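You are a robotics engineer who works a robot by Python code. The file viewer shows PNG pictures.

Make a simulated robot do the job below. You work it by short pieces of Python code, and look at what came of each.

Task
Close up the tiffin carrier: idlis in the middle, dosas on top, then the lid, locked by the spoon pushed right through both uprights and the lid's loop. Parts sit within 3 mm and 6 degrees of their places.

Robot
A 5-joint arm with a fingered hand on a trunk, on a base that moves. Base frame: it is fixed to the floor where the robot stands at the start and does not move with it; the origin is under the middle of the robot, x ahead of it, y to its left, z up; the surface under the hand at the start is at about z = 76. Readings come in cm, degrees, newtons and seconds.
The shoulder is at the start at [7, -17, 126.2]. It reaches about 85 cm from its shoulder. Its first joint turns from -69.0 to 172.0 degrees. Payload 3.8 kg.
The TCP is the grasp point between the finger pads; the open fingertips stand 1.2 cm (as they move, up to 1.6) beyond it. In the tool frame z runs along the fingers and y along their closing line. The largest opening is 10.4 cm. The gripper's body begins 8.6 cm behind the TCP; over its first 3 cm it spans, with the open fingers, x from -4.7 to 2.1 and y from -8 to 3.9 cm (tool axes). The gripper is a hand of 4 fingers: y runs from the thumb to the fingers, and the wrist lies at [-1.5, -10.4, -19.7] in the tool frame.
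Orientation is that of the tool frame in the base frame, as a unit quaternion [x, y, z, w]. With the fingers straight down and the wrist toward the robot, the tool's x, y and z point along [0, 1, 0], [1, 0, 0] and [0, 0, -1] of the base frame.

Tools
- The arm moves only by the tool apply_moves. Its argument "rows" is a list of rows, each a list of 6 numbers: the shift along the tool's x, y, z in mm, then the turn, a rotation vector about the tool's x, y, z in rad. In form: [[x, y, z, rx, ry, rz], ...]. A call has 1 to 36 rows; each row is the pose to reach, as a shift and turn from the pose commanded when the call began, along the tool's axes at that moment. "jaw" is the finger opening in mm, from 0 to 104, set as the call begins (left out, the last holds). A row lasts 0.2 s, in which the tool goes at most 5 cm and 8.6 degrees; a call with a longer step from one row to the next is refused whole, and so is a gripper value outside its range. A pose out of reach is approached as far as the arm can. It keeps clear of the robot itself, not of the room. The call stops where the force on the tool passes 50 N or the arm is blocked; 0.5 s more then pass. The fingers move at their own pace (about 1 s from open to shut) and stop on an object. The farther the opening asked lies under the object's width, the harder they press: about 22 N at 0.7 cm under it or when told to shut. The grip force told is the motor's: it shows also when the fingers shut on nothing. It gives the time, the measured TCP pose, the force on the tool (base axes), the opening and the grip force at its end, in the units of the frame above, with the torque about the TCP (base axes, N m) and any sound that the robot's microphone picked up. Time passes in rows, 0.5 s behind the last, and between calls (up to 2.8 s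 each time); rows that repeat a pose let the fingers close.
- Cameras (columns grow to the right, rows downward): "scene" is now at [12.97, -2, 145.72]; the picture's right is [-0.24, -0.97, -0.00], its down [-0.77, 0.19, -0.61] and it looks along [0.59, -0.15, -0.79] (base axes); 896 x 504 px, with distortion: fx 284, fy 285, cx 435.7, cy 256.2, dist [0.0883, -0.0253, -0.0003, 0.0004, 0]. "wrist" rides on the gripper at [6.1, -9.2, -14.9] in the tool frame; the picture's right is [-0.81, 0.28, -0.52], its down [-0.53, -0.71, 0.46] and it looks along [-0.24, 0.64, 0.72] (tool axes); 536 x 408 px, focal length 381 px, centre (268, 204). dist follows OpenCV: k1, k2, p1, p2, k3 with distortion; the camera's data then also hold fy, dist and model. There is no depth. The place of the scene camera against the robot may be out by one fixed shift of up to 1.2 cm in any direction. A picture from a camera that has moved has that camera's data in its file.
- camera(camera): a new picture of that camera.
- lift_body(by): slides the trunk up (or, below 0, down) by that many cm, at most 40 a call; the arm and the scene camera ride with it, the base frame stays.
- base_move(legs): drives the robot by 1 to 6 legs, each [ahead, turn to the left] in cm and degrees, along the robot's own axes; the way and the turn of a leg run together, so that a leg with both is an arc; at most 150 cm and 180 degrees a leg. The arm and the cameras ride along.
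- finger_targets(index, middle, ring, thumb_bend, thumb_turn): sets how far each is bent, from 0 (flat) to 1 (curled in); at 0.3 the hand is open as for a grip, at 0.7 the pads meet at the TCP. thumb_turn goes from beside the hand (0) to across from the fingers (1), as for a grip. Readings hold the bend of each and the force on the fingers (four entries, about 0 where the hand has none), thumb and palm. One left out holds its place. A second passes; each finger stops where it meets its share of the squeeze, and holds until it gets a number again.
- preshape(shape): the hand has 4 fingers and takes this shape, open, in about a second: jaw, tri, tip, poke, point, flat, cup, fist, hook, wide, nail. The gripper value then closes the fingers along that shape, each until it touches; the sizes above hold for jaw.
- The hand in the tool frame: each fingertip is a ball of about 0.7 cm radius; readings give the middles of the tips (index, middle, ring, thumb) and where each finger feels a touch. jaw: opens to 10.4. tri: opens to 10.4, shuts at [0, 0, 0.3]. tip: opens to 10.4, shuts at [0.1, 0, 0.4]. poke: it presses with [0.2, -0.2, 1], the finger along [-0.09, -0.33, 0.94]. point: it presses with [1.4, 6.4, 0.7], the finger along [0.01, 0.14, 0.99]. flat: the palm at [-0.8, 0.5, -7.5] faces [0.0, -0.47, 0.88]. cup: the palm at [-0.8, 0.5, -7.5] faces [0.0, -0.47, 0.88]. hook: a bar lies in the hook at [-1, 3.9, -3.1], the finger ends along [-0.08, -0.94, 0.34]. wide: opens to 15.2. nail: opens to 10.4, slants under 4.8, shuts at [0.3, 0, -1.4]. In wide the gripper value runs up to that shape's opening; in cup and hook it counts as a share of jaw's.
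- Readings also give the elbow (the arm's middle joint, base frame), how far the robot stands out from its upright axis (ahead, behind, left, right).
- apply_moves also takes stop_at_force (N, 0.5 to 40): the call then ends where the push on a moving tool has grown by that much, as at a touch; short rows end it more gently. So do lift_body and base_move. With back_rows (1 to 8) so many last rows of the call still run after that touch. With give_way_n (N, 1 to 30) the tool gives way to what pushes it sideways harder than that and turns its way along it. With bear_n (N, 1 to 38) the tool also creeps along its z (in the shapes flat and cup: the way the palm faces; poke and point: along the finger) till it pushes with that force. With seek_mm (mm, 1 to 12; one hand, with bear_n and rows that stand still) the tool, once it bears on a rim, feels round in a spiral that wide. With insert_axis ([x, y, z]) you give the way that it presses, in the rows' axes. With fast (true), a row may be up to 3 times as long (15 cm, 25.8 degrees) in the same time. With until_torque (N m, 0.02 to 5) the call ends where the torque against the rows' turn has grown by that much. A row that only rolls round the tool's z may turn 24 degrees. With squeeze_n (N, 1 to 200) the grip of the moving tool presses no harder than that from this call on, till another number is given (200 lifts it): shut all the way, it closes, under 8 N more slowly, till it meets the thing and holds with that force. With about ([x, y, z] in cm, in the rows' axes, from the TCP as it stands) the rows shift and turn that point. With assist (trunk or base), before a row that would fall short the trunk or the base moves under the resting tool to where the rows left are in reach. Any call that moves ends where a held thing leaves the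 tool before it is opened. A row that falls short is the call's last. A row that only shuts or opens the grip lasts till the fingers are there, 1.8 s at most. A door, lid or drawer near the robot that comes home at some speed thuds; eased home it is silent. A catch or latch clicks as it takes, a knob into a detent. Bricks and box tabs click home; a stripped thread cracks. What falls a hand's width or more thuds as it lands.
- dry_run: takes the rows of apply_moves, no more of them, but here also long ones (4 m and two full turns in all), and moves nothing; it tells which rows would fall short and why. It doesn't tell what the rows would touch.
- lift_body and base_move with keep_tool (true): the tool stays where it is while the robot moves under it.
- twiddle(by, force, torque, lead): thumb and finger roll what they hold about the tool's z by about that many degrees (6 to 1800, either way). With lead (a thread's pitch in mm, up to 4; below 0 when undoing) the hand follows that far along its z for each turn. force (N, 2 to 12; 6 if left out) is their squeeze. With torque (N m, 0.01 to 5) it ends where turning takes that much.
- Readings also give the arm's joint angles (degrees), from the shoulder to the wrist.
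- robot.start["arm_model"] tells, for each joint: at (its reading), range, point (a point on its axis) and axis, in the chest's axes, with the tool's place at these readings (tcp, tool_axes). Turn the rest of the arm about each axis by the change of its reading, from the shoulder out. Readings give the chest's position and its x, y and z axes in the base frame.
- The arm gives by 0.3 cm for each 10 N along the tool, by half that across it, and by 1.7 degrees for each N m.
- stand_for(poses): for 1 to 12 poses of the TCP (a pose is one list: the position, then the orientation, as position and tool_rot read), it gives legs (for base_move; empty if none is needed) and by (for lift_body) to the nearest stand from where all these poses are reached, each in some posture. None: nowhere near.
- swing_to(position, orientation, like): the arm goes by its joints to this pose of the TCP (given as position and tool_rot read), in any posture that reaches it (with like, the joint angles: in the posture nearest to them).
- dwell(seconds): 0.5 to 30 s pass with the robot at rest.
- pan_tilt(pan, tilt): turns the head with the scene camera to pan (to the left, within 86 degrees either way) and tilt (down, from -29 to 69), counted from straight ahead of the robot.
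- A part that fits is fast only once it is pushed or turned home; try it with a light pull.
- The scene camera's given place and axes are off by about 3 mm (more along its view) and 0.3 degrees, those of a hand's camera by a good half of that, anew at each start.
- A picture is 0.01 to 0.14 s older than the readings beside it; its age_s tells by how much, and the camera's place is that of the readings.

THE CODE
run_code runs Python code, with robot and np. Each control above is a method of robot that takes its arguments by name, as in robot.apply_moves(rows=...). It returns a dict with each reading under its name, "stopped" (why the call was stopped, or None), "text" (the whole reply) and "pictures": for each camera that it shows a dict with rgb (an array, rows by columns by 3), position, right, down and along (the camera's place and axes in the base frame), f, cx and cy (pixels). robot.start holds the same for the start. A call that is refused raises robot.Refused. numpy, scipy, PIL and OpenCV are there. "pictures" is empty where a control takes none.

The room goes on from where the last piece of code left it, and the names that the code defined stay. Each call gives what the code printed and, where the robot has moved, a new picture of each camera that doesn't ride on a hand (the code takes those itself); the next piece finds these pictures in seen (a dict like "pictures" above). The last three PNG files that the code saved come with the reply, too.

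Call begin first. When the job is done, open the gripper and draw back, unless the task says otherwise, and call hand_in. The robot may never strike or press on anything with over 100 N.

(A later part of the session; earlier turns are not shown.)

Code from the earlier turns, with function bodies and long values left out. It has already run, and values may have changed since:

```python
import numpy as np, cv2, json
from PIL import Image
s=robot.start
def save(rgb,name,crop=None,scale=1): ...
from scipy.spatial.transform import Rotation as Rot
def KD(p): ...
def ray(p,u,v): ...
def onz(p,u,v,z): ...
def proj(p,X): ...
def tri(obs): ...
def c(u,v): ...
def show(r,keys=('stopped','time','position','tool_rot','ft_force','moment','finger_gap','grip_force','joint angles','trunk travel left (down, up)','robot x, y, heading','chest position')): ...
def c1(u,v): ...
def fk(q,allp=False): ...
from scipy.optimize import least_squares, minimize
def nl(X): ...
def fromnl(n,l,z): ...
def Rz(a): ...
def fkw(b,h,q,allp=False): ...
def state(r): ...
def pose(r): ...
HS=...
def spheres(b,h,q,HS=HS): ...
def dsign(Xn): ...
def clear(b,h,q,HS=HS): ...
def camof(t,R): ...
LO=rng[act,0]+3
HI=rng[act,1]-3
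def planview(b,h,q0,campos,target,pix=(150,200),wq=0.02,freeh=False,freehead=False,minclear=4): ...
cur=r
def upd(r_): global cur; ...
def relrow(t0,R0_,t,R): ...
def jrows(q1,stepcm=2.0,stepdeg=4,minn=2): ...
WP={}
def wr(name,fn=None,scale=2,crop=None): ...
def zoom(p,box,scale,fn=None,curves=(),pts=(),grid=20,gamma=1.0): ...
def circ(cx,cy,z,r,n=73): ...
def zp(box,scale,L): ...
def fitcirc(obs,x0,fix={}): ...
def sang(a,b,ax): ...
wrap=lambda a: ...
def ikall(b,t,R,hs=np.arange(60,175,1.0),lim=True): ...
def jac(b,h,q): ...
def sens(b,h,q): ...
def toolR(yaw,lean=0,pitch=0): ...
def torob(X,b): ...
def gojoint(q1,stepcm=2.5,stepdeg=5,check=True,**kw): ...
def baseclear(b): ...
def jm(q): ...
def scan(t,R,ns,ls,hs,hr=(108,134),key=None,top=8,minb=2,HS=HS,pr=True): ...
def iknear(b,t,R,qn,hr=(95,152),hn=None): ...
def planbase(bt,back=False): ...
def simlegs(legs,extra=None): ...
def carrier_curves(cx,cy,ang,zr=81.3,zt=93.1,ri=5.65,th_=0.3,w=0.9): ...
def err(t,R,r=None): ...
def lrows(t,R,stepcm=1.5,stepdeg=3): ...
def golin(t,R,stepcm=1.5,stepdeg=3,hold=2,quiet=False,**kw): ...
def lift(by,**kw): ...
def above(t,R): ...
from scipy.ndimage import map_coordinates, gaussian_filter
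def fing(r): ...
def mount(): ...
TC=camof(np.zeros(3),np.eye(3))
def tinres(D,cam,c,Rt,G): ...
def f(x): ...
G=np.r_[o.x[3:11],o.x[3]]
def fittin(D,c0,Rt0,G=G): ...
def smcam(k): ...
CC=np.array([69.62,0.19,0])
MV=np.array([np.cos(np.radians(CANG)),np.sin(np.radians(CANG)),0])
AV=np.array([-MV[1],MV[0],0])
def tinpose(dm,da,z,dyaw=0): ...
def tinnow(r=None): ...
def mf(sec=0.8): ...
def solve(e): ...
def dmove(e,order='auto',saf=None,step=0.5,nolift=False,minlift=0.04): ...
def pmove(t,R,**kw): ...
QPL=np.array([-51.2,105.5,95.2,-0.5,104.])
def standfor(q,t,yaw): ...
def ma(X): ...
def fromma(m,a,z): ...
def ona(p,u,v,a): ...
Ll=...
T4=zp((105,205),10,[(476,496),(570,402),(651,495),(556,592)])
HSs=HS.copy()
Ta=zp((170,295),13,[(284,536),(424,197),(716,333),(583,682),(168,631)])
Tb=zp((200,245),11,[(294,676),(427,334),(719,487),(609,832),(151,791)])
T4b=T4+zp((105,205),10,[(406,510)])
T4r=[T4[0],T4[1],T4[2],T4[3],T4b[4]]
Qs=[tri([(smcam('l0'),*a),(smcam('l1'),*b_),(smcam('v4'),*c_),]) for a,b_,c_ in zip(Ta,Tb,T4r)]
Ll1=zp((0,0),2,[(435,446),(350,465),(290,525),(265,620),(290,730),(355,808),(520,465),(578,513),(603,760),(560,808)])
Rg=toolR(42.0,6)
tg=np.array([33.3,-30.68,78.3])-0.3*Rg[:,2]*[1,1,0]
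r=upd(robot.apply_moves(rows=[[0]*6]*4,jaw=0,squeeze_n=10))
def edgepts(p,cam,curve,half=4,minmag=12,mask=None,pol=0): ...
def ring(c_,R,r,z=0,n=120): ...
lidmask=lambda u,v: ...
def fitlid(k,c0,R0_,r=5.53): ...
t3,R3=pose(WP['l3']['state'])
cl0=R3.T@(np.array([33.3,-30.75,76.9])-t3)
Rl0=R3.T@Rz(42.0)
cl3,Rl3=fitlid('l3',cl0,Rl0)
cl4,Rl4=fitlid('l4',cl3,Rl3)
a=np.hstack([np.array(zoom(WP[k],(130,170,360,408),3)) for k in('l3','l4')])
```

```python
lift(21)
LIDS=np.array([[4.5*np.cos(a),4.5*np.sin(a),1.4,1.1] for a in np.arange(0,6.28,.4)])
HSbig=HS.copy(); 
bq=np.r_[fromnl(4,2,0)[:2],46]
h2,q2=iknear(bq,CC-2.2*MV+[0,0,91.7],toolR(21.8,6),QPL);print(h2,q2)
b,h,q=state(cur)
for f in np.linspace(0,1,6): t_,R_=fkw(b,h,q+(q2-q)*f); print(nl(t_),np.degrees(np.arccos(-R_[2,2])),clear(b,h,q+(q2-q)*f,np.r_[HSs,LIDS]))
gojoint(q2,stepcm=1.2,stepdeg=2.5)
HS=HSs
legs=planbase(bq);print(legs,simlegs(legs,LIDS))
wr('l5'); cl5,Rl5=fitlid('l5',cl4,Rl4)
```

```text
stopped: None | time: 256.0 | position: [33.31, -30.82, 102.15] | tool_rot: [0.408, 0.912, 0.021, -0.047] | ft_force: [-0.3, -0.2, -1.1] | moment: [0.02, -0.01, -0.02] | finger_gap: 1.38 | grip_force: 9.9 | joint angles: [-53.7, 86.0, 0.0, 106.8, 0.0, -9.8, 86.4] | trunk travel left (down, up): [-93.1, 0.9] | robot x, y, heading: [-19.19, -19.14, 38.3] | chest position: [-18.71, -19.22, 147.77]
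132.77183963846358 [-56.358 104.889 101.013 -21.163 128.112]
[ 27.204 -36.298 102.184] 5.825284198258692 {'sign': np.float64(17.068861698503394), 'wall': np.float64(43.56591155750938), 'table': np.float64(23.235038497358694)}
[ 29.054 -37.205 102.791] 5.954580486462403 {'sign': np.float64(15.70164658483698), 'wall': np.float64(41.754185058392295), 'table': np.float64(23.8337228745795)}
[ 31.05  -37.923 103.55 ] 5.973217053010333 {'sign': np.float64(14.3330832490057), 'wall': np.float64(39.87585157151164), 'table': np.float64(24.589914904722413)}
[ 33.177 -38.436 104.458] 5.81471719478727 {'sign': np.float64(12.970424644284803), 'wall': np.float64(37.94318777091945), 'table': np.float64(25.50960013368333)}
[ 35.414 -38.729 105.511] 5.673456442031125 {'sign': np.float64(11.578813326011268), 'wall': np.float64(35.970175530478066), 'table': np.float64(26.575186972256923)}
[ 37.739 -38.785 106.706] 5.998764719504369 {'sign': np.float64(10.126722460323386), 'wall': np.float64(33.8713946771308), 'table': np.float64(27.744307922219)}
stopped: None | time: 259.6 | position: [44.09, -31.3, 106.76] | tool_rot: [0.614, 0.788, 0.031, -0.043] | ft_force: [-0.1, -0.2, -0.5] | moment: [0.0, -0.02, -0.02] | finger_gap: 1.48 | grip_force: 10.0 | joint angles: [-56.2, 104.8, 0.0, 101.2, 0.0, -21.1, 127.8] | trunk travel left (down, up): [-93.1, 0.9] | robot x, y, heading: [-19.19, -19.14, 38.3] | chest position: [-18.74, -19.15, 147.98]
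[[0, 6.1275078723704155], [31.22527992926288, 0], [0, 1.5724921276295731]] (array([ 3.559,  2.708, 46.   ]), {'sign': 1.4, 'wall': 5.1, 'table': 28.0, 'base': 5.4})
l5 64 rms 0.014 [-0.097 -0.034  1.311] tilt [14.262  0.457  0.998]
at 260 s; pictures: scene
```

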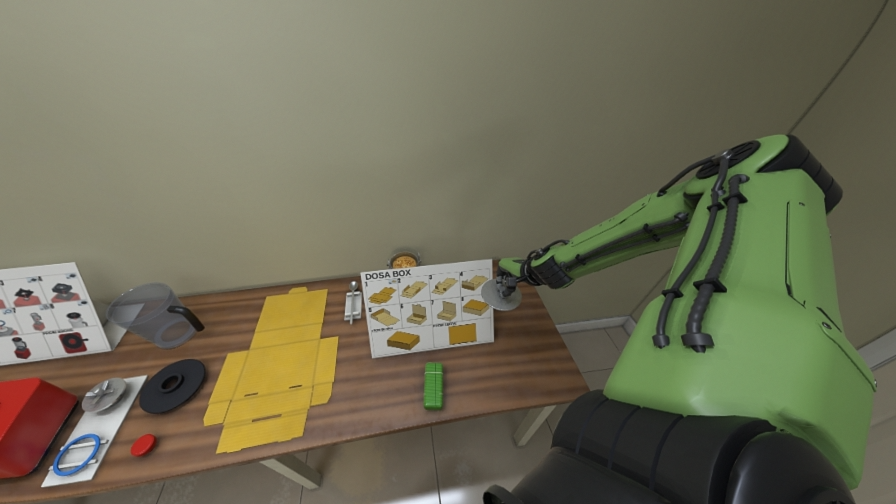

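```python
def raiseq(dz,dxy=(0,0),wyaw=0.05):
    b,h,q=state(cur);t0,R0_=fkw(b,h,q)
    def f(x):
        t,R=fkw(b,h,x);rv=np.degrees(Rot.from_matrix(R@R0_.T).as_rotvec())
        return np.r_[(t-t0)[:2]-dxy,5*(t[2]-t0[2]-dz),5*(R[2]-R0_[2])*57,wyaw*rv[2]]
    return least_squares(f,q,bounds=(LO,HI)).x
q3=raiseq(3);print(q3,fkw(*state(cur)[:2],q3)[0]-fkw(*state(cur))[0])
gojoint(q3,stepcm=1,stepdeg=2)
legs=planbase(bq);m=simlegs(legs,LIDS)[1];print(legs,m)
assert m['sign']>3 and m['wall']>2.5
r=upd(robot.base_move(legs=legs));show(r); fing(r)
robot.pan_tilt(pan=-48,tilt=42)
b,h,q=state(cur); print(nl(np.r_[b[:2],0]),baseclear(b),nl(cur['position']))
wr('l6','a.png'); cl6,Rl6=fitlid('l6',cl5,Rl5)
```

```text
[-51.369 103.654  86.833  16.615  96.46 ] [0.655 0.323 2.97 ]
stopped: None | time: 264.0 | position: [44.79, -30.96, 109.83] | tool_rot: [0.327, 0.944, 0.016, -0.052] | ft_force: [0.2, 0.4, -0.8] | moment: [0.03, 0.0, -0.01] | finger_gap: 1.56 | grip_force: 10.3 | joint angles: [-51.5, 103.9, 0.0, 86.8, 0.0, 16.5, 96.7] | trunk travel left (down, up): [-93.1, 0.9] | robot x, y, heading: [-19.19, -19.14, 38.3] | chest position: [-18.74, -19.17, 147.93]
[[0, 6.153703748351205], [31.239283319932493, 0], [0, 1.546296251648812]] {'sign': 4.3, 'wall': 3.7, 'table': 30.9, 'base': 5.4}
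stopped: None | time: 267.3 | position: [68.13, -0.68, 109.69] | tool_rot: [0.263, 0.963, 0.015, -0.051] | ft_force: [-0.5, 0.7, -0.6] | moment: [0.0, -0.02, 0.0] | finger_gap: 1.55 | grip_force: 10.3 | joint angles: [-51.3, 103.5, 0.0, 86.9, 0.0, 16.4, 96.5] | trunk travel left (down, up): [-93.1, 0.9] | robot x, y, heading: [3.52, 2.64, 45.8] | chest position: [3.58, 2.5, 147.84]
{'finger_gap': 1.55, 'grip_force': 10.3, 'bend': [0.64, 1.0, 1.0, 0.65, 1.0], 'finger forces': [9.2, 0.0, 0.0, 0.1, 9.2, 0.1], 'fingertips': [[-0.04, 1.44, 0.34], [-0.84, -0.29, -5.92], [-2.57, -0.37, -6.48], [0.03, -1.53, 0.33]], 'touch': [[0.0, 1.15, 0.42], None, None, [-0.03, -0.88, 0.28]]}
[3.982 1.792 0.   ] 5.546826457640279 [ 66.819 -13.318 109.69 ]
l6 48 rms 0.005 [-0.131 -0.044  1.333] tilt [59.549  0.696  0.559]
at 268 s; pictures: scene, a.png
```

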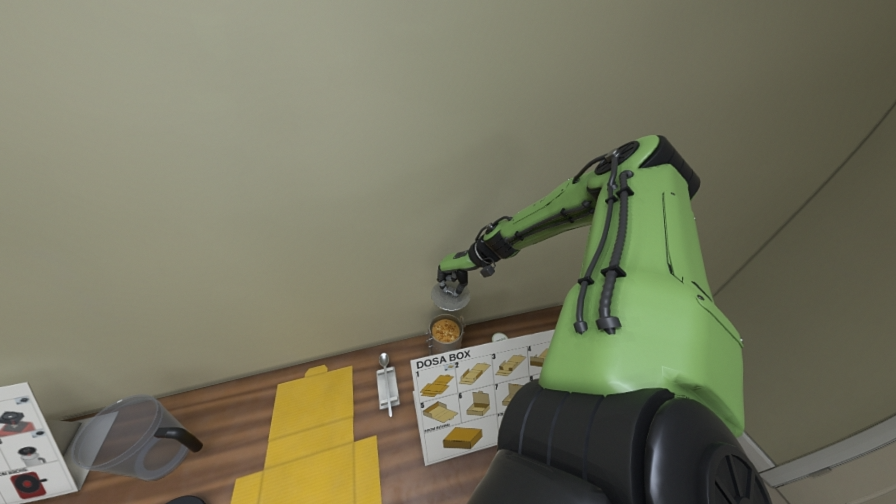

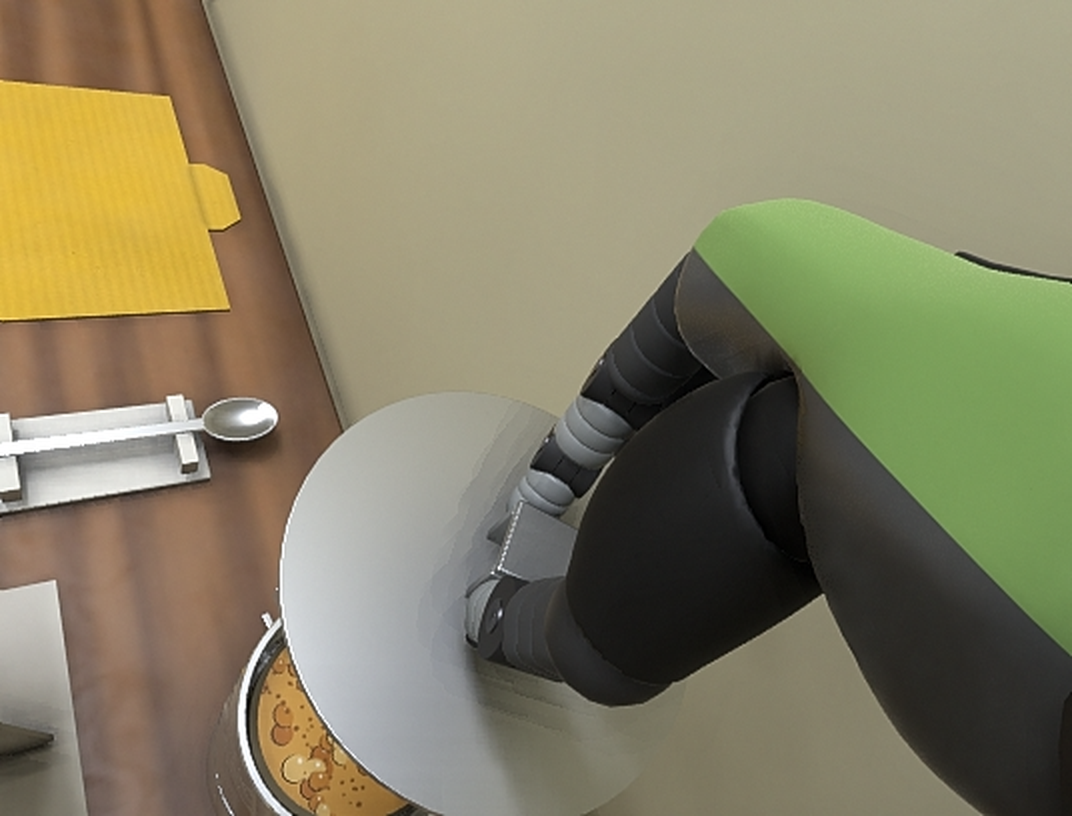

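```python
ct,Rt=cl6,Rl6
t,R=tinpose(-2.2,0,96)
b,h,q=state(cur);h2,q2=iknear(b,t,R,QPL);print(h2,q2,clear(b,h2,q2))
gojoint(q2,stepcm=1,stepdeg=2.5)
lift(96-tinnow()[2])
wr('l7','a.png'); ct,Rt=fitlid('l7',ct,Rt); print(tinnow())
a=np.hstack([np.array(zoom(WP[k],(225,235,300,305),9)) for k in('l3','l7')]); Image.fromarray(a).save('b.png')
```

```text
138.06077753754641 [-55.908 105.135 102.061 -22.79  127.85 ] {'sign': np.float64(6.104005888375063), 'wall': np.float64(2.9176642315124868), 'table': np.float64(20.063779559161503)}
stopped: None | time: 272.6 | position: [67.61, -0.61, 107.16] | tool_rot: [0.56, 0.827, 0.032, -0.037] | ft_force: [-0.2, 0.4, -1.3] | moment: [0.0, -0.03, 0.0] | finger_gap: 1.55 | grip_force: 9.8 | joint angles: [-56.0, 105.3, 0.0, 101.9, 0.0, -22.6, 127.9] | trunk travel left (down, up): [-93.1, 0.9] | robot x, y, heading: [3.52, 2.64, 45.7] | chest position: [3.55, 2.57, 148.0]
stopped: None | time: 274.3 | position: [67.61, -0.68, 97.4] | tool_rot: [0.56, 0.827, 0.032, -0.037] | ft_force: [-0.4, -0.6, -0.4] | moment: [0.01, -0.02, 0.0] | finger_gap: 1.55 | grip_force: 10.2 | joint angles: [-56.0, 105.3, 0.0, 101.8, 0.0, -22.5, 127.9] | trunk travel left (down, up): [-83.3, 10.7] | robot x, y, heading: [3.52, 2.64, 45.7] | chest position: [3.54, 2.66, 137.95]
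l7 65 rms 0.015 [-0.141 -0.044  1.332] tilt [21.859 -0.362 -0.022]
[-2.218 -0.073 96.06   0.059 -0.362 -0.022]
at 274 s; pictures: scene, a.png, b.png
```

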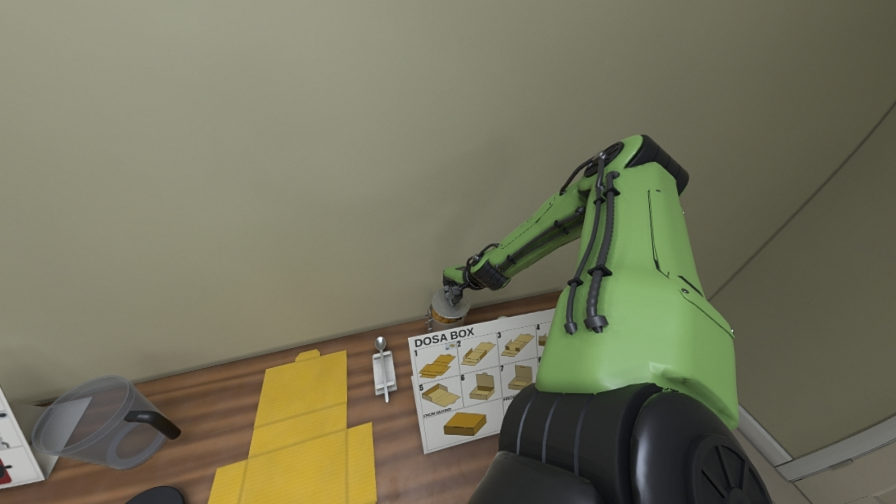

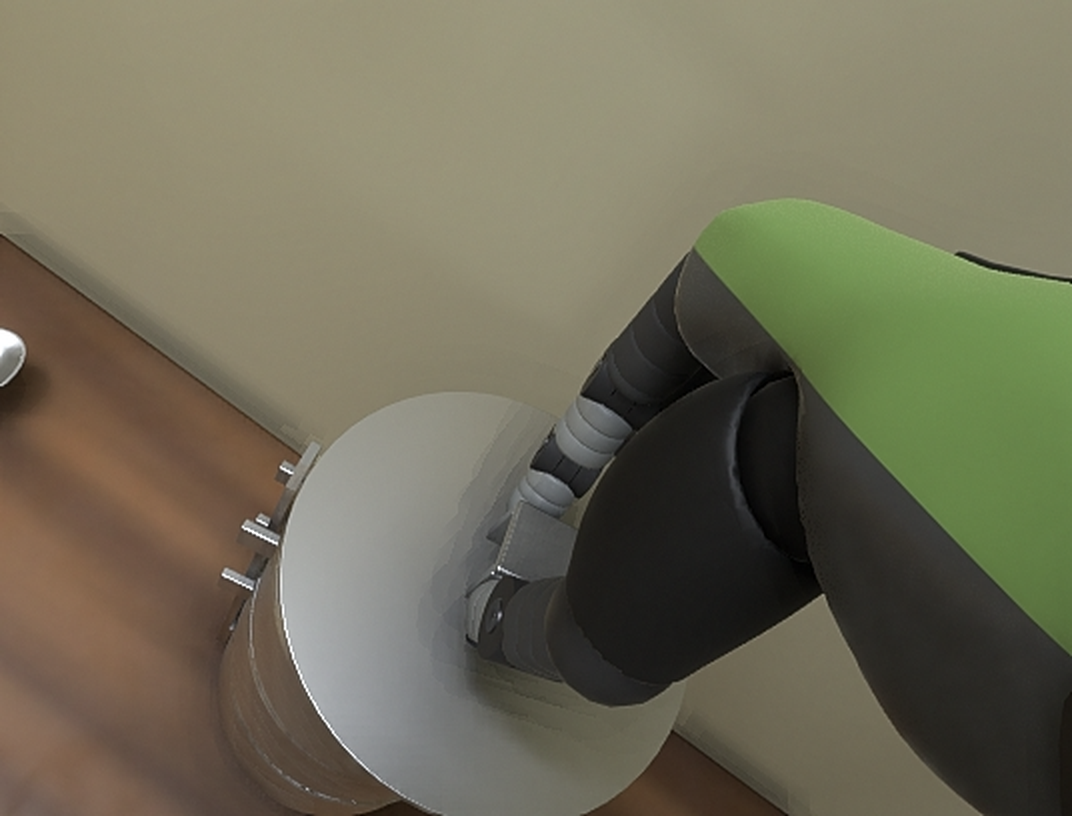

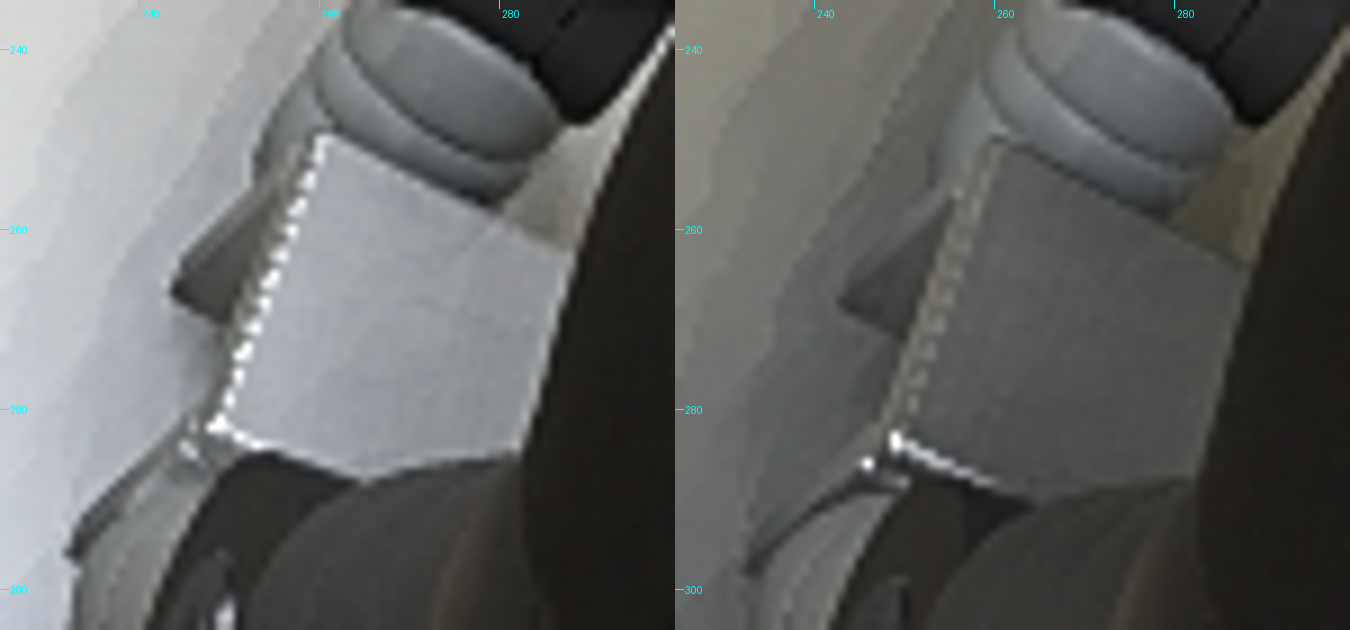

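```python
lift(-3.8,stop_at_force=2); wr('l8','a.png'); c_,R_=fitlid('l8',ct,Rt); print(tinnow())
zoom(WP['l8'],(110,170,220,300),8,'b.png',gamma=.9)
```

```text
stopped: None | time: 277.2 | position: [67.62, -0.62, 93.52] | tool_rot: [0.56, 0.827, 0.032, -0.037] | ft_force: [-0.3, 0.7, -0.7] | moment: [-0.03, -0.03, 0.0] | finger_gap: 1.55 | grip_force: 9.6 | joint angles: [-56.0, 105.3, 0.0, 102.0, 0.0, -22.7, 127.9] | trunk travel left (down, up): [-79.5, 14.5] | robot x, y, heading: [3.52, 2.64, 45.7] | chest position: [3.59, 2.52, 134.42]
l8 71 rms 0.007 [-0.107 -0.056  1.311] tilt [21.859 -0.343  0.498]
[-2.187 -0.021 92.18   0.059 -0.362 -0.022]
at 277 s; pictures: scene, a.png, b.png
```

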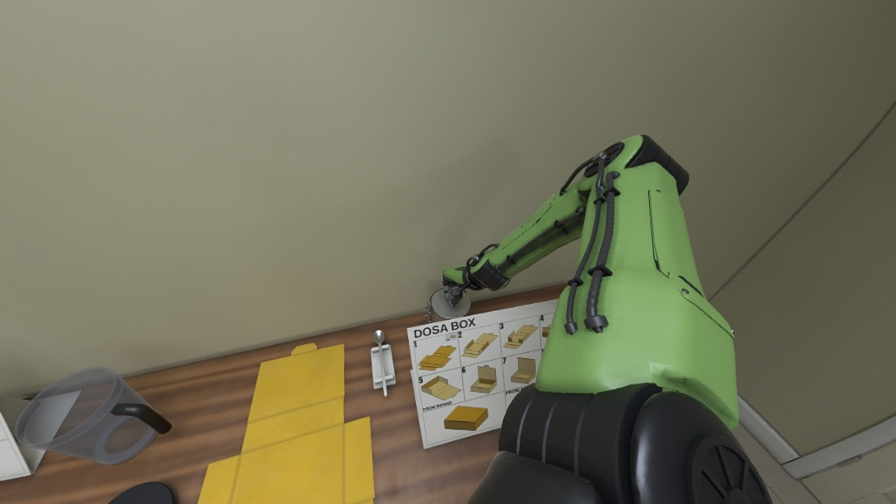

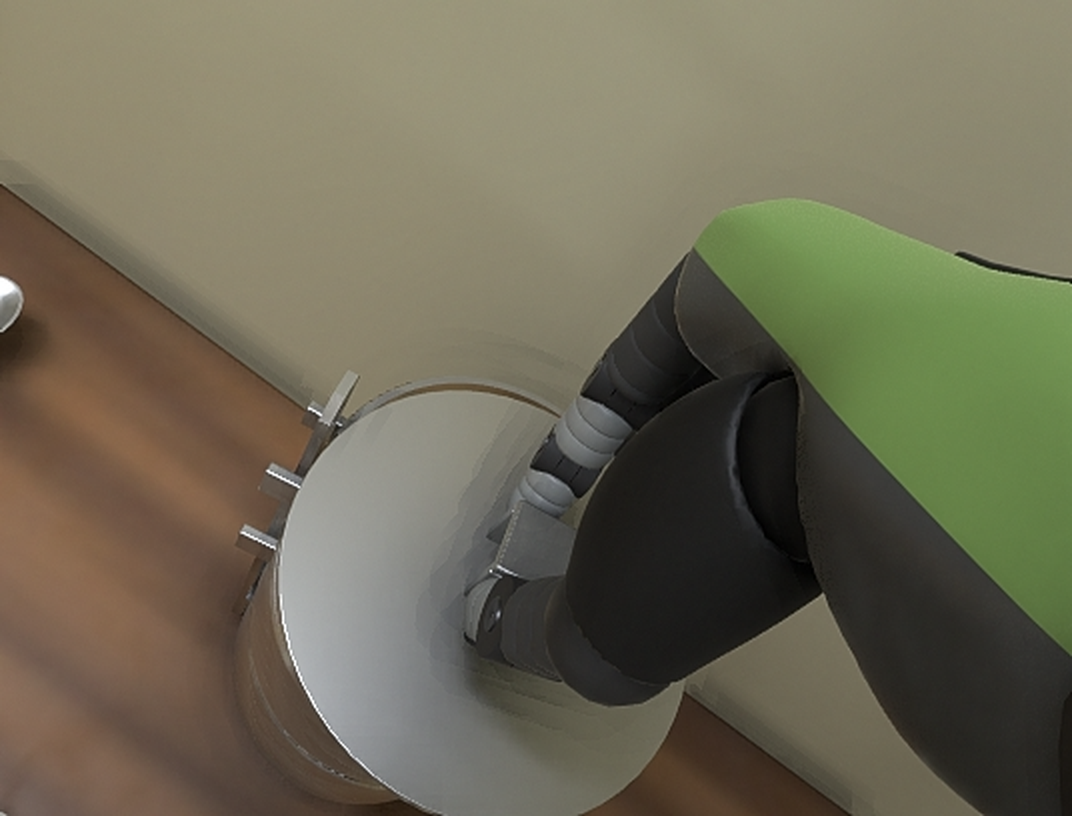

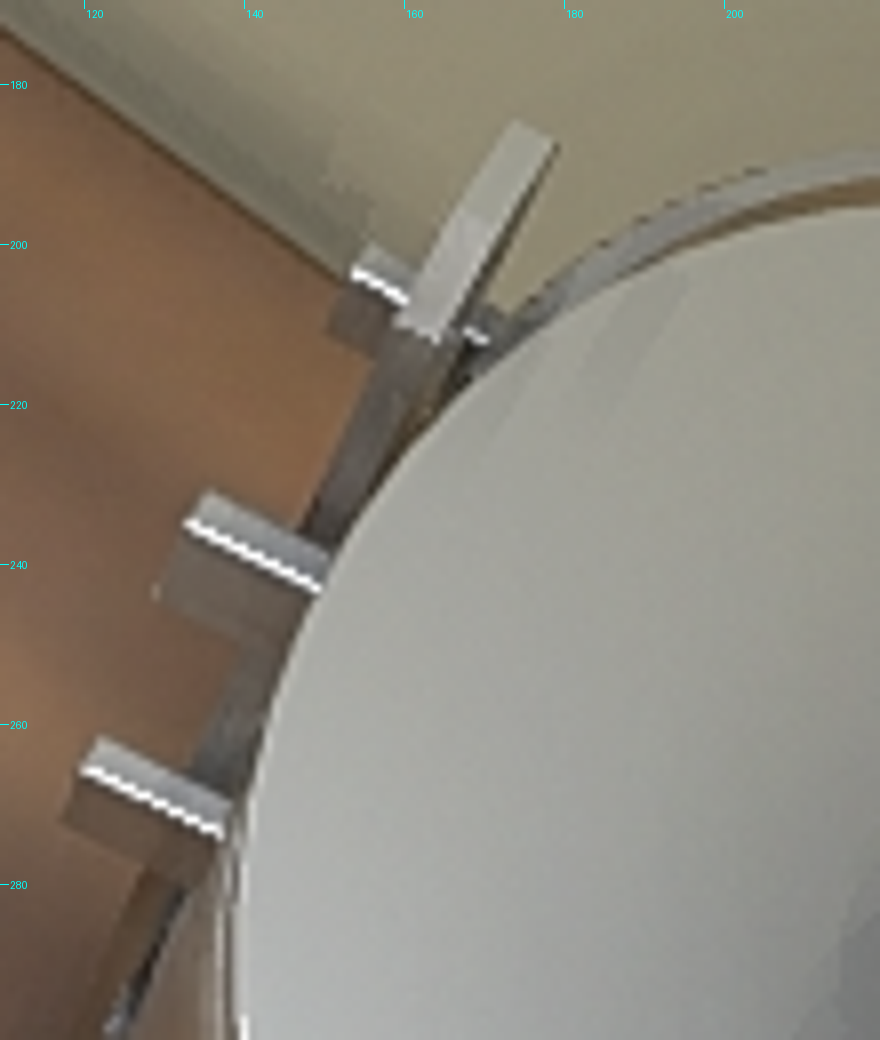

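```python
ct,Rt=fitlid('l8',ct,Rt)
t,R=pose(cur);cm=camof(t,R);L=ma(t+R@ct);print('lid',L,'cam',ma(cm['position']))
for nme,uv,z in [('topR in',(555,142),92.9),('topR out',(516,118),92.9),('topL in',(486,236),92.9),('topL out',(450,212),92.9),('sh in',(441,341),92.2),('sh out',(397,320),92.2),('prong near',(183,523),89.68),('prong near2',(206,490),89.68),('prong far',(350,272),89.68),('far2',(372,241),89.68)]:
    print(nme,ma(onz(cm,*zp((110,170),8,[uv])[0],z)))
pmove(*tinpose(-1.1,0,91.9),order='lift',saf=2); print(tinnow())
pmove(*tinpose(0,0,91.7),order='lift',saf=2); print(tinnow())
wr('l9','a.png'); c_,R_=fitlid('l9',ct,Rt)
zoom(WP['l9'],(110,190,220,320),8,'b.png',gamma=.9)
```

```text
l8 71 rms 0.007 [-0.107 -0.056  1.311] tilt [21.859 -0.343  0.498]
lid [-2.198  0.012 92.204] cam [-11.498   4.735 108.848]
topR in [ 0.611  5.699 92.9  ]
topR out [ 0.628  5.985 92.9  ]
topL in [-0.286  5.753 92.9  ]
topL out [-0.257  6.014 92.9  ]
sh in [-0.663  5.689 92.2  ]
sh out [-0.68   5.986 92.2  ]
prong near [-1.261  6.643 89.68 ]
prong near2 [-0.962  6.637 89.68 ]
prong far [ 1.13   6.637 89.68 ]
far2 [ 1.456  6.628 89.68 ]
[-1.14   0.094 91.824  0.063 -0.25   0.021]
[ 0.095 -0.077 91.694  0.063 -0.25   0.021]
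l9 67 rms 0.007 [-0.118 -0.043  1.343] tilt [21.864 -0.351 -0.344]
at 282 s; pictures: scene, a.png, b.png
```

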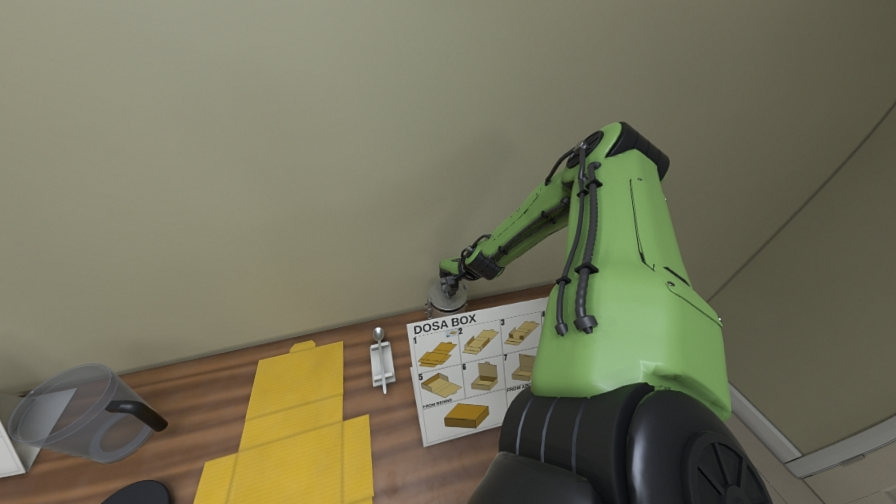

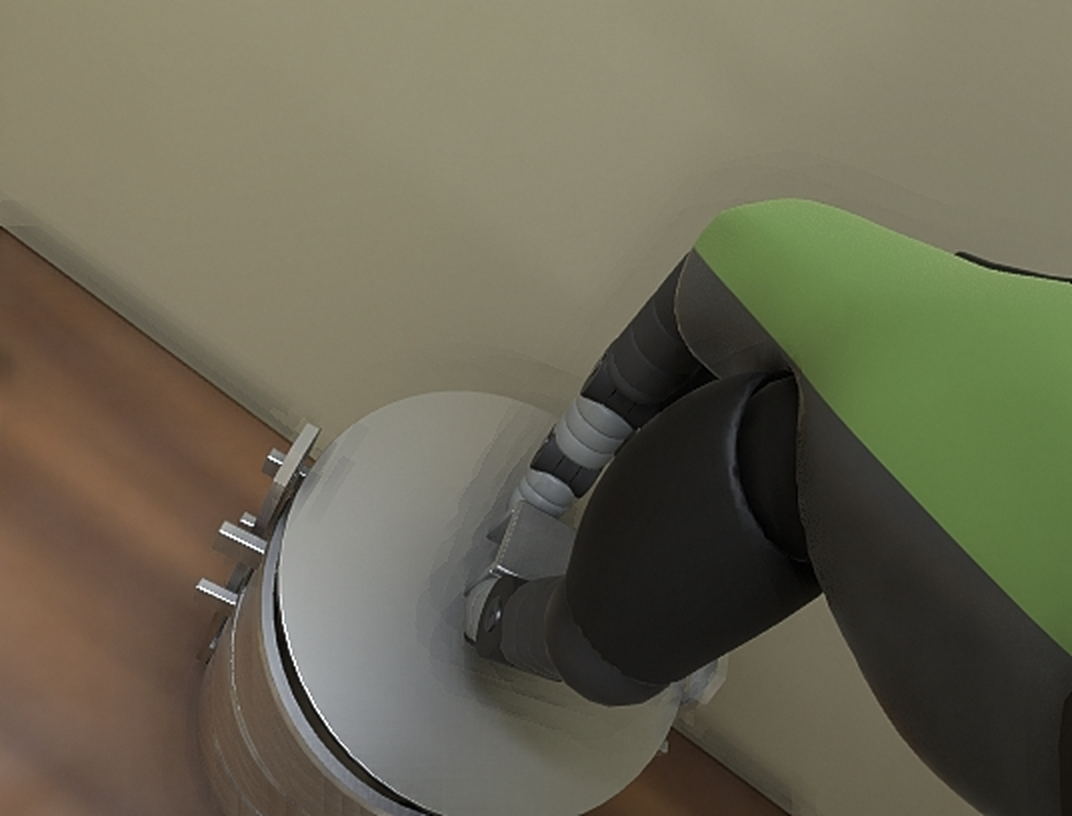

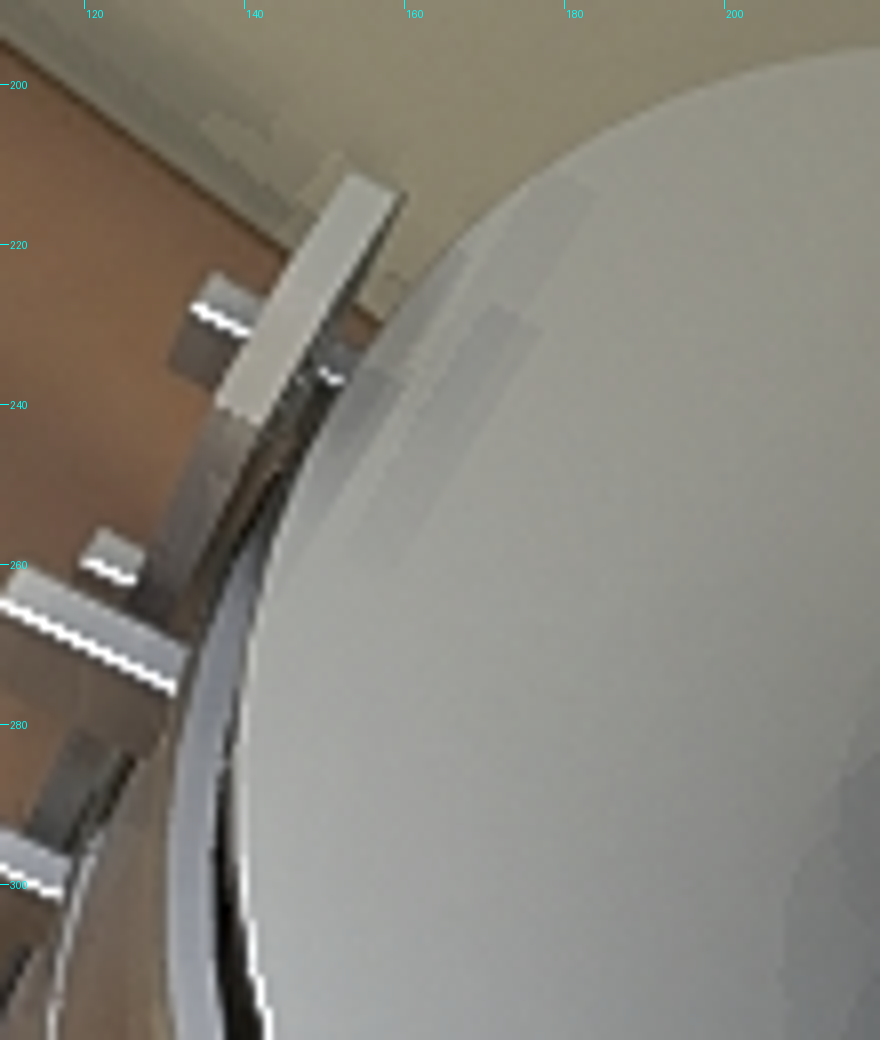

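```python
ct,Rt=c_,R_
t,R=pose(cur);cm=camof(t,R);L=ma(t+R@ct);print('lid',L)
for nme,uv,z in [('topR in',(399,194),92.9),('topR out',(354,171),92.9),('sh in',(260,426),92.2),('sh out',(214,402),92.2),('prong near2',(14,568),89.68),('prong far',(189,306),89.68),('far2',(213,271),89.68)]:
    print(nme,ma(onz(cm,*zp((110,190),8,[uv])[0],z)))
msk=lambda u,v:(u<215 and v>275)
for rr in (5.27,):
    E_=edgepts(WP['l9'],cm,circ(*CC[:2],90.1,rr,200),3,mask=msk)
    x,e=fitcirc([(cm,E_)],[*CC[:2],90.1,rr],{2:90.1,3:rr});print(len(E_),ma(np.r_[x[:3]]),e)
pp=dict(cm);pp['rgb']=WP['l9']['rgb']
zoom(pp,(110,250,240,408),6,'a.png',curves=[circ(*CC[:2],90.1,5.55),circ(*CC[:2],90.1,5.27)],pts=E_)
zoom(pp,(300,300,390,400),8,'b.png',gamma=1.2)
```

```text
lid [ 0.108 -0.085 91.662]
topR in [ 0.6  5.7 92.9]
topR out [ 0.592  5.983 92.9  ]
sh in [-0.739  5.708 92.2  ]
sh out [-0.739  5.992 92.2  ]
prong near2 [-1.03   6.648 89.68 ]
prong far [ 1.115  6.651 89.68 ]
far2 [ 1.428  6.648 89.68 ]
40 [ 0.053 -0.033 90.1  ] 0.018407809278895293
at 282 s; pictures: a.png, b.png
```

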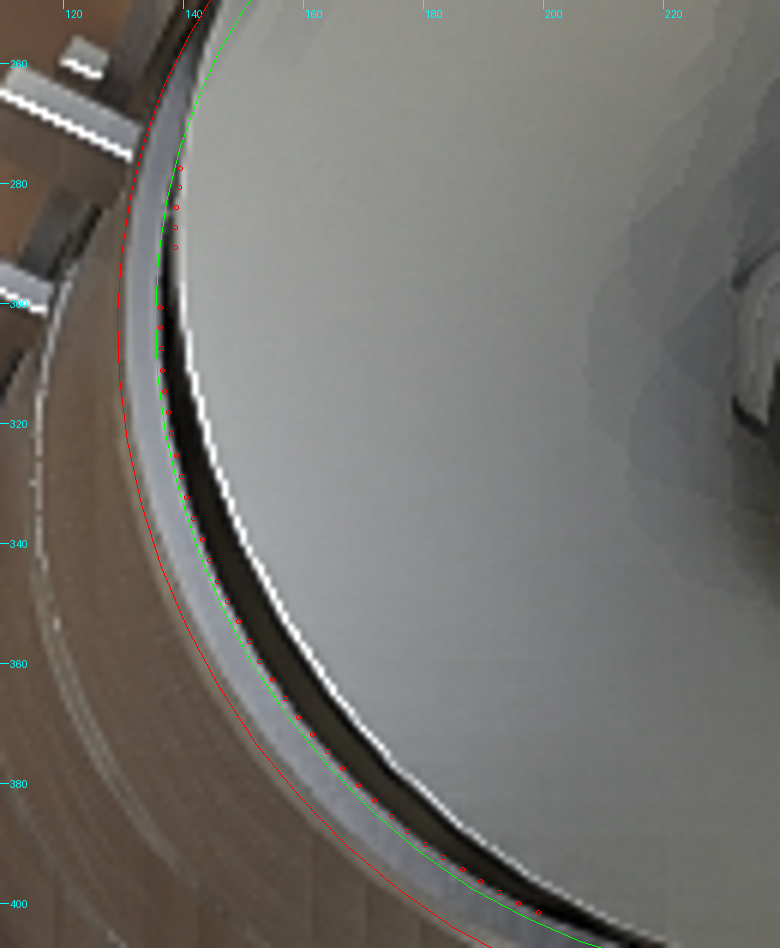

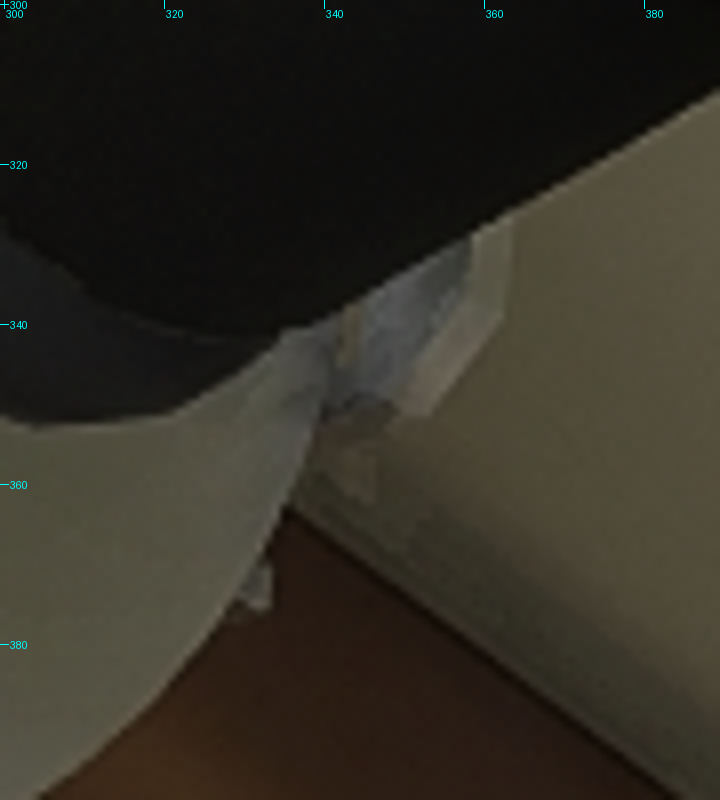

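```python
for nme,uv,z in [('R sh in',(396,405),92.2),('R sh out',(427,414),92.2),('R top in',(470,305),92.9),('R top out',(503,318),92.9)]:
    print(nme,ma(onz(cm,*zp((300,300),8,[uv])[0],z)))
dmove(np.r_[-0.05*MV+0.05*AV,0,0,-0.3],nolift=True); print(tinnow())
r=lift(-0.9,stop_at_force=2); print(tinnow(),mf()); wr('l10'); fitlid('l10',ct,Rt)
r=lift(-0.7,stop_at_force=2); print(tinnow(),mf()); wr('l11','a.png'); fitlid('l11',ct,Rt)
zoom(WP['l11'],(110,190,260,408),4.5,'b.png')
```

```text
R sh in [-0.742 -5.755 92.2  ]
R sh out [-0.698 -5.989 92.2  ]
R top in [-0.267 -5.727 92.9  ]
R top out [-0.239 -5.978 92.9  ]
[-0.009 -0.101 91.642 -0.328  0.115 -0.092]
stopped: None | time: 283.7 | position: [69.59, 0.18, 92.14] | tool_rot: [0.563, 0.825, 0.027, -0.038] | ft_force: [-0.7, -0.4, -0.9] | moment: [0.0, 0.0, -0.02] | finger_gap: 1.5 | grip_force: 10.0 | joint angles: [-58.0, 110.6, 0.0, 98.2, 0.0, -19.5, 133.8] | trunk travel left (down, up): [-77.4, 16.6] | robot x, y, heading: [3.52, 2.64, 45.7] | chest position: [3.54, 2.53, 132.12]
[-0.072  0.01  90.792 -0.328  0.115 -0.092] [-0.01  0.11 -0.51]
l10 69 rms 0.022 [-0.132 -0.041  1.359] tilt [21.472 -1.26   0.001]
stopped: the force on the tool changed by as much as was asked; the commanded pose is now the measured one | time: 285.6 | position: [69.62, 0.26, 91.72] | tool_rot: [0.563, 0.825, 0.027, -0.038] | ft_force: [-1.0, -0.4, 1.3] | moment: [-0.01, 0.02, -0.02] | finger_gap: 1.47 | grip_force: 9.7 | joint angles: [-57.9, 110.7, 0.0, 98.1, 0.0, -19.3, 133.8] | trunk travel left (down, up): [-77.0, 17.0] | robot x, y, heading: [3.52, 2.64, 45.7] | chest position: [3.65, 2.57, 131.73]
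[-0.014  0.073 90.372 -0.328  0.115 -0.092] [-0.05 -0.11 -0.16]
l11 68 rms 0.014 [-0.119 -0.048  1.349] tilt [21.473 -0.645 -0.155]
at 286 s; pictures: scene, a.png, b.png
```

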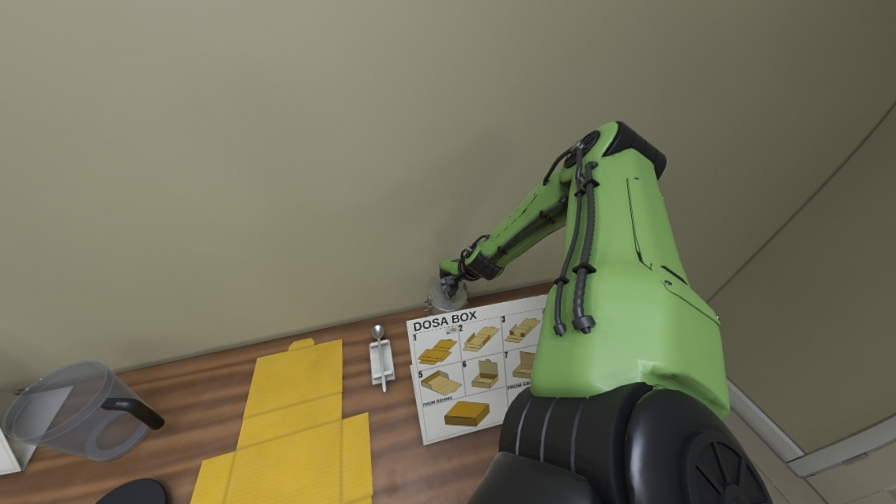

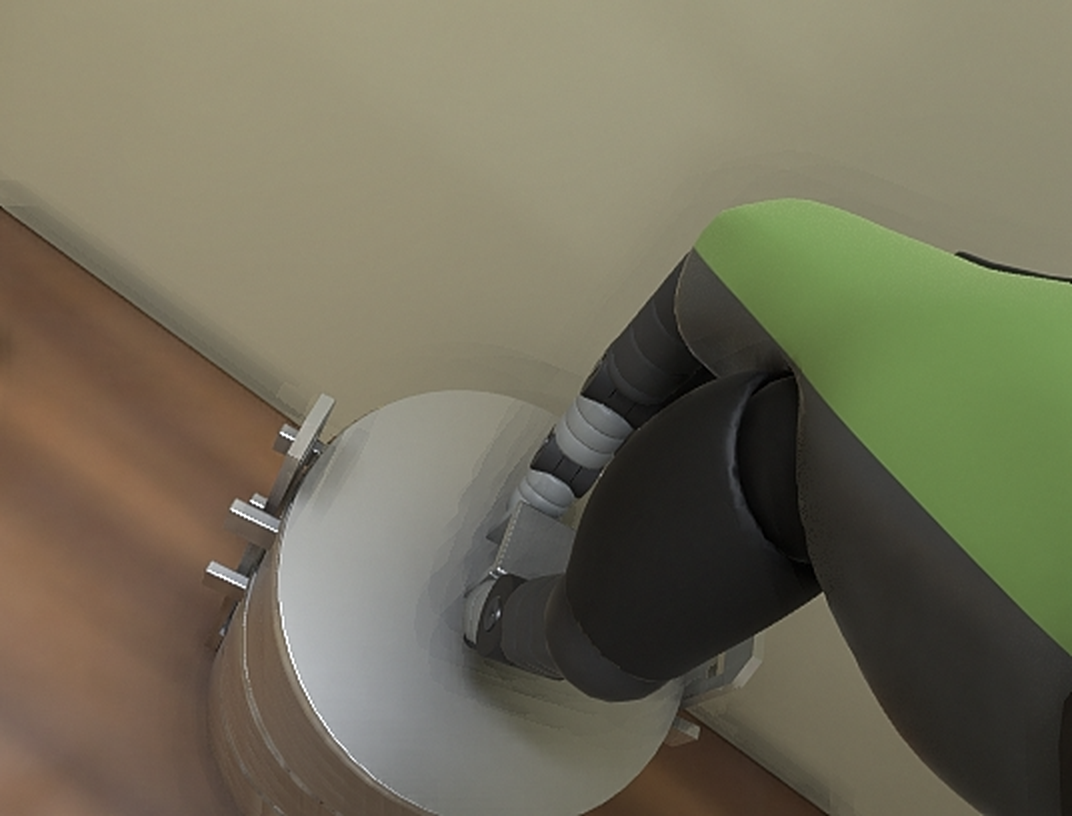

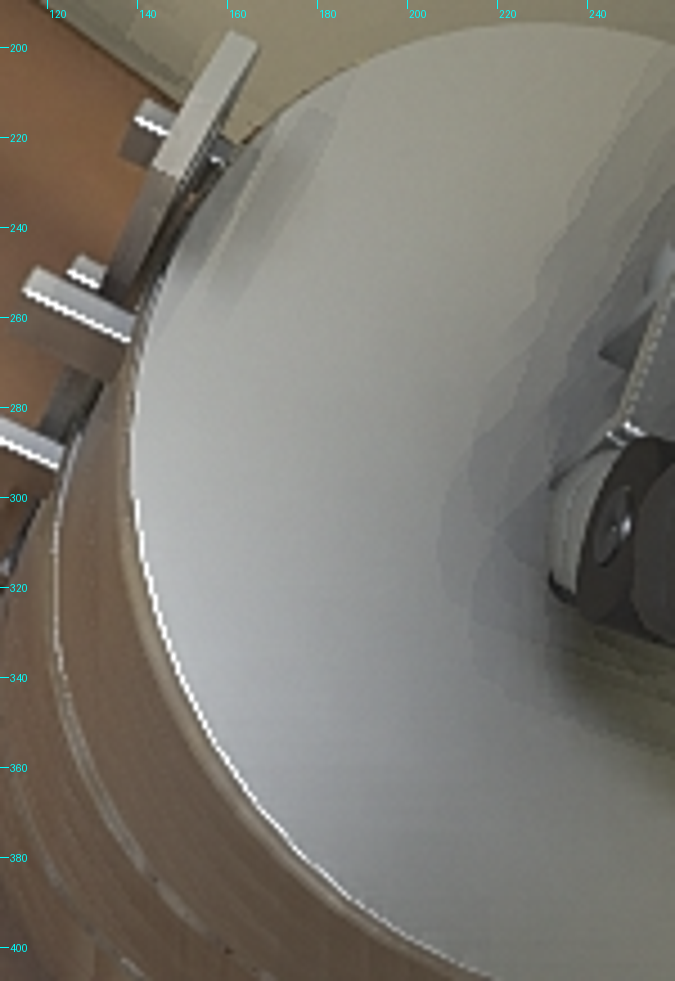

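```python
r=lift(-0.25); print(tinnow(),mf()); wr('l12'); fitlid('l12',ct,Rt); print([k for k in r if k not in s])
r=lift(0.15); print(mf())
r=upd(robot.apply_moves(rows=[[0]*6]*6,jaw=36)); fing(r)
wr('l13')
lift(3,stop_at_force=2); wr('l14','a.png')
lift(5); wr('l15','b.png')
```

```text
stopped: None | time: 287.1 | position: [69.72, 0.24, 91.55] | tool_rot: [0.563, 0.825, 0.027, -0.037] | ft_force: [0.2, -1.2, 5.6] | moment: [-0.04, -0.02, 0.01] | finger_gap: 1.5 | grip_force: 10.1 | joint angles: [-58.0, 110.8, 0.0, 98.1, 0.0, -19.3, 133.9] | trunk travel left (down, up): [-76.7, 17.3] | robot x, y, heading: [3.52, 2.64, 45.7] | chest position: [3.47, 2.57, 131.34]
[ 0.073  0.015 90.202 -0.332  0.05  -0.187] [-0.93 -1.01  6.52]
l12 69 rms 0.021 [-0.111 -0.072  1.246] tilt [21.465 -0.371 -0.062]
['touch']
stopped: None | time: 288.4 | position: [69.76, 0.28, 91.55] | tool_rot: [0.563, 0.825, 0.027, -0.038] | ft_force: [-1.6, -1.1, 5.2] | moment: [-0.02, 0.03, -0.04] | finger_gap: 1.5 | grip_force: 9.8 | joint angles: [-57.8, 110.6, 0.0, 98.2, 0.0, -19.3, 133.7] | trunk travel left (down, up): [-76.9, 17.1] | robot x, y, heading: [3.52, 2.64, 45.7] | chest position: [3.53, 2.61, 131.33]
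[-1.08 -0.97  3.79]
{'finger_gap': 3.79, 'grip_force': 0.1, 'bend': [0.56, 0.93, 0.95, 0.55, 1.0], 'finger forces': [0.1, 0.1, 0.0, 0.1, 0.0, 0.0], 'fingertips': [[0.01, 2.53, 0.39], [-0.91, -0.37, -4.7], [-2.54, -0.7, -5.51], [0.05, -2.65, 0.31]]}
stopped: None | time: 294.2 | position: [69.73, 0.17, 94.57] | tool_rot: [0.564, 0.824, 0.025, -0.038] | ft_force: [-0.9, 0.1, 0.3] | moment: [0.03, 0.01, -0.01] | finger_gap: 3.79 | grip_force: 0.2 | joint angles: [-57.9, 110.8, 0.0, 98.1, 0.0, -19.3, 133.9] | trunk travel left (down, up): [-79.7, 14.3] | robot x, y, heading: [3.52, 2.64, 45.7] | chest position: [3.6, 2.61, 134.49]
stopped: None | time: 295.4 | position: [69.67, 0.2, 99.47] | tool_rot: [0.564, 0.825, 0.027, -0.039] | ft_force: [-0.6, -0.4, -0.7] | moment: [-0.02, -0.03, 0.02] | finger_gap: 3.79 | grip_force: 0.0 | joint angles: [-57.8, 110.5, 0.0, 98.1, 0.0, -19.2, 133.7] | trunk travel left (down, up): [-84.7, 9.3] | robot x, y, heading: [3.52, 2.64, 45.7] | chest position: [3.57, 2.64, 139.49]
at 295 s; pictures: scene, a.png, b.png
```

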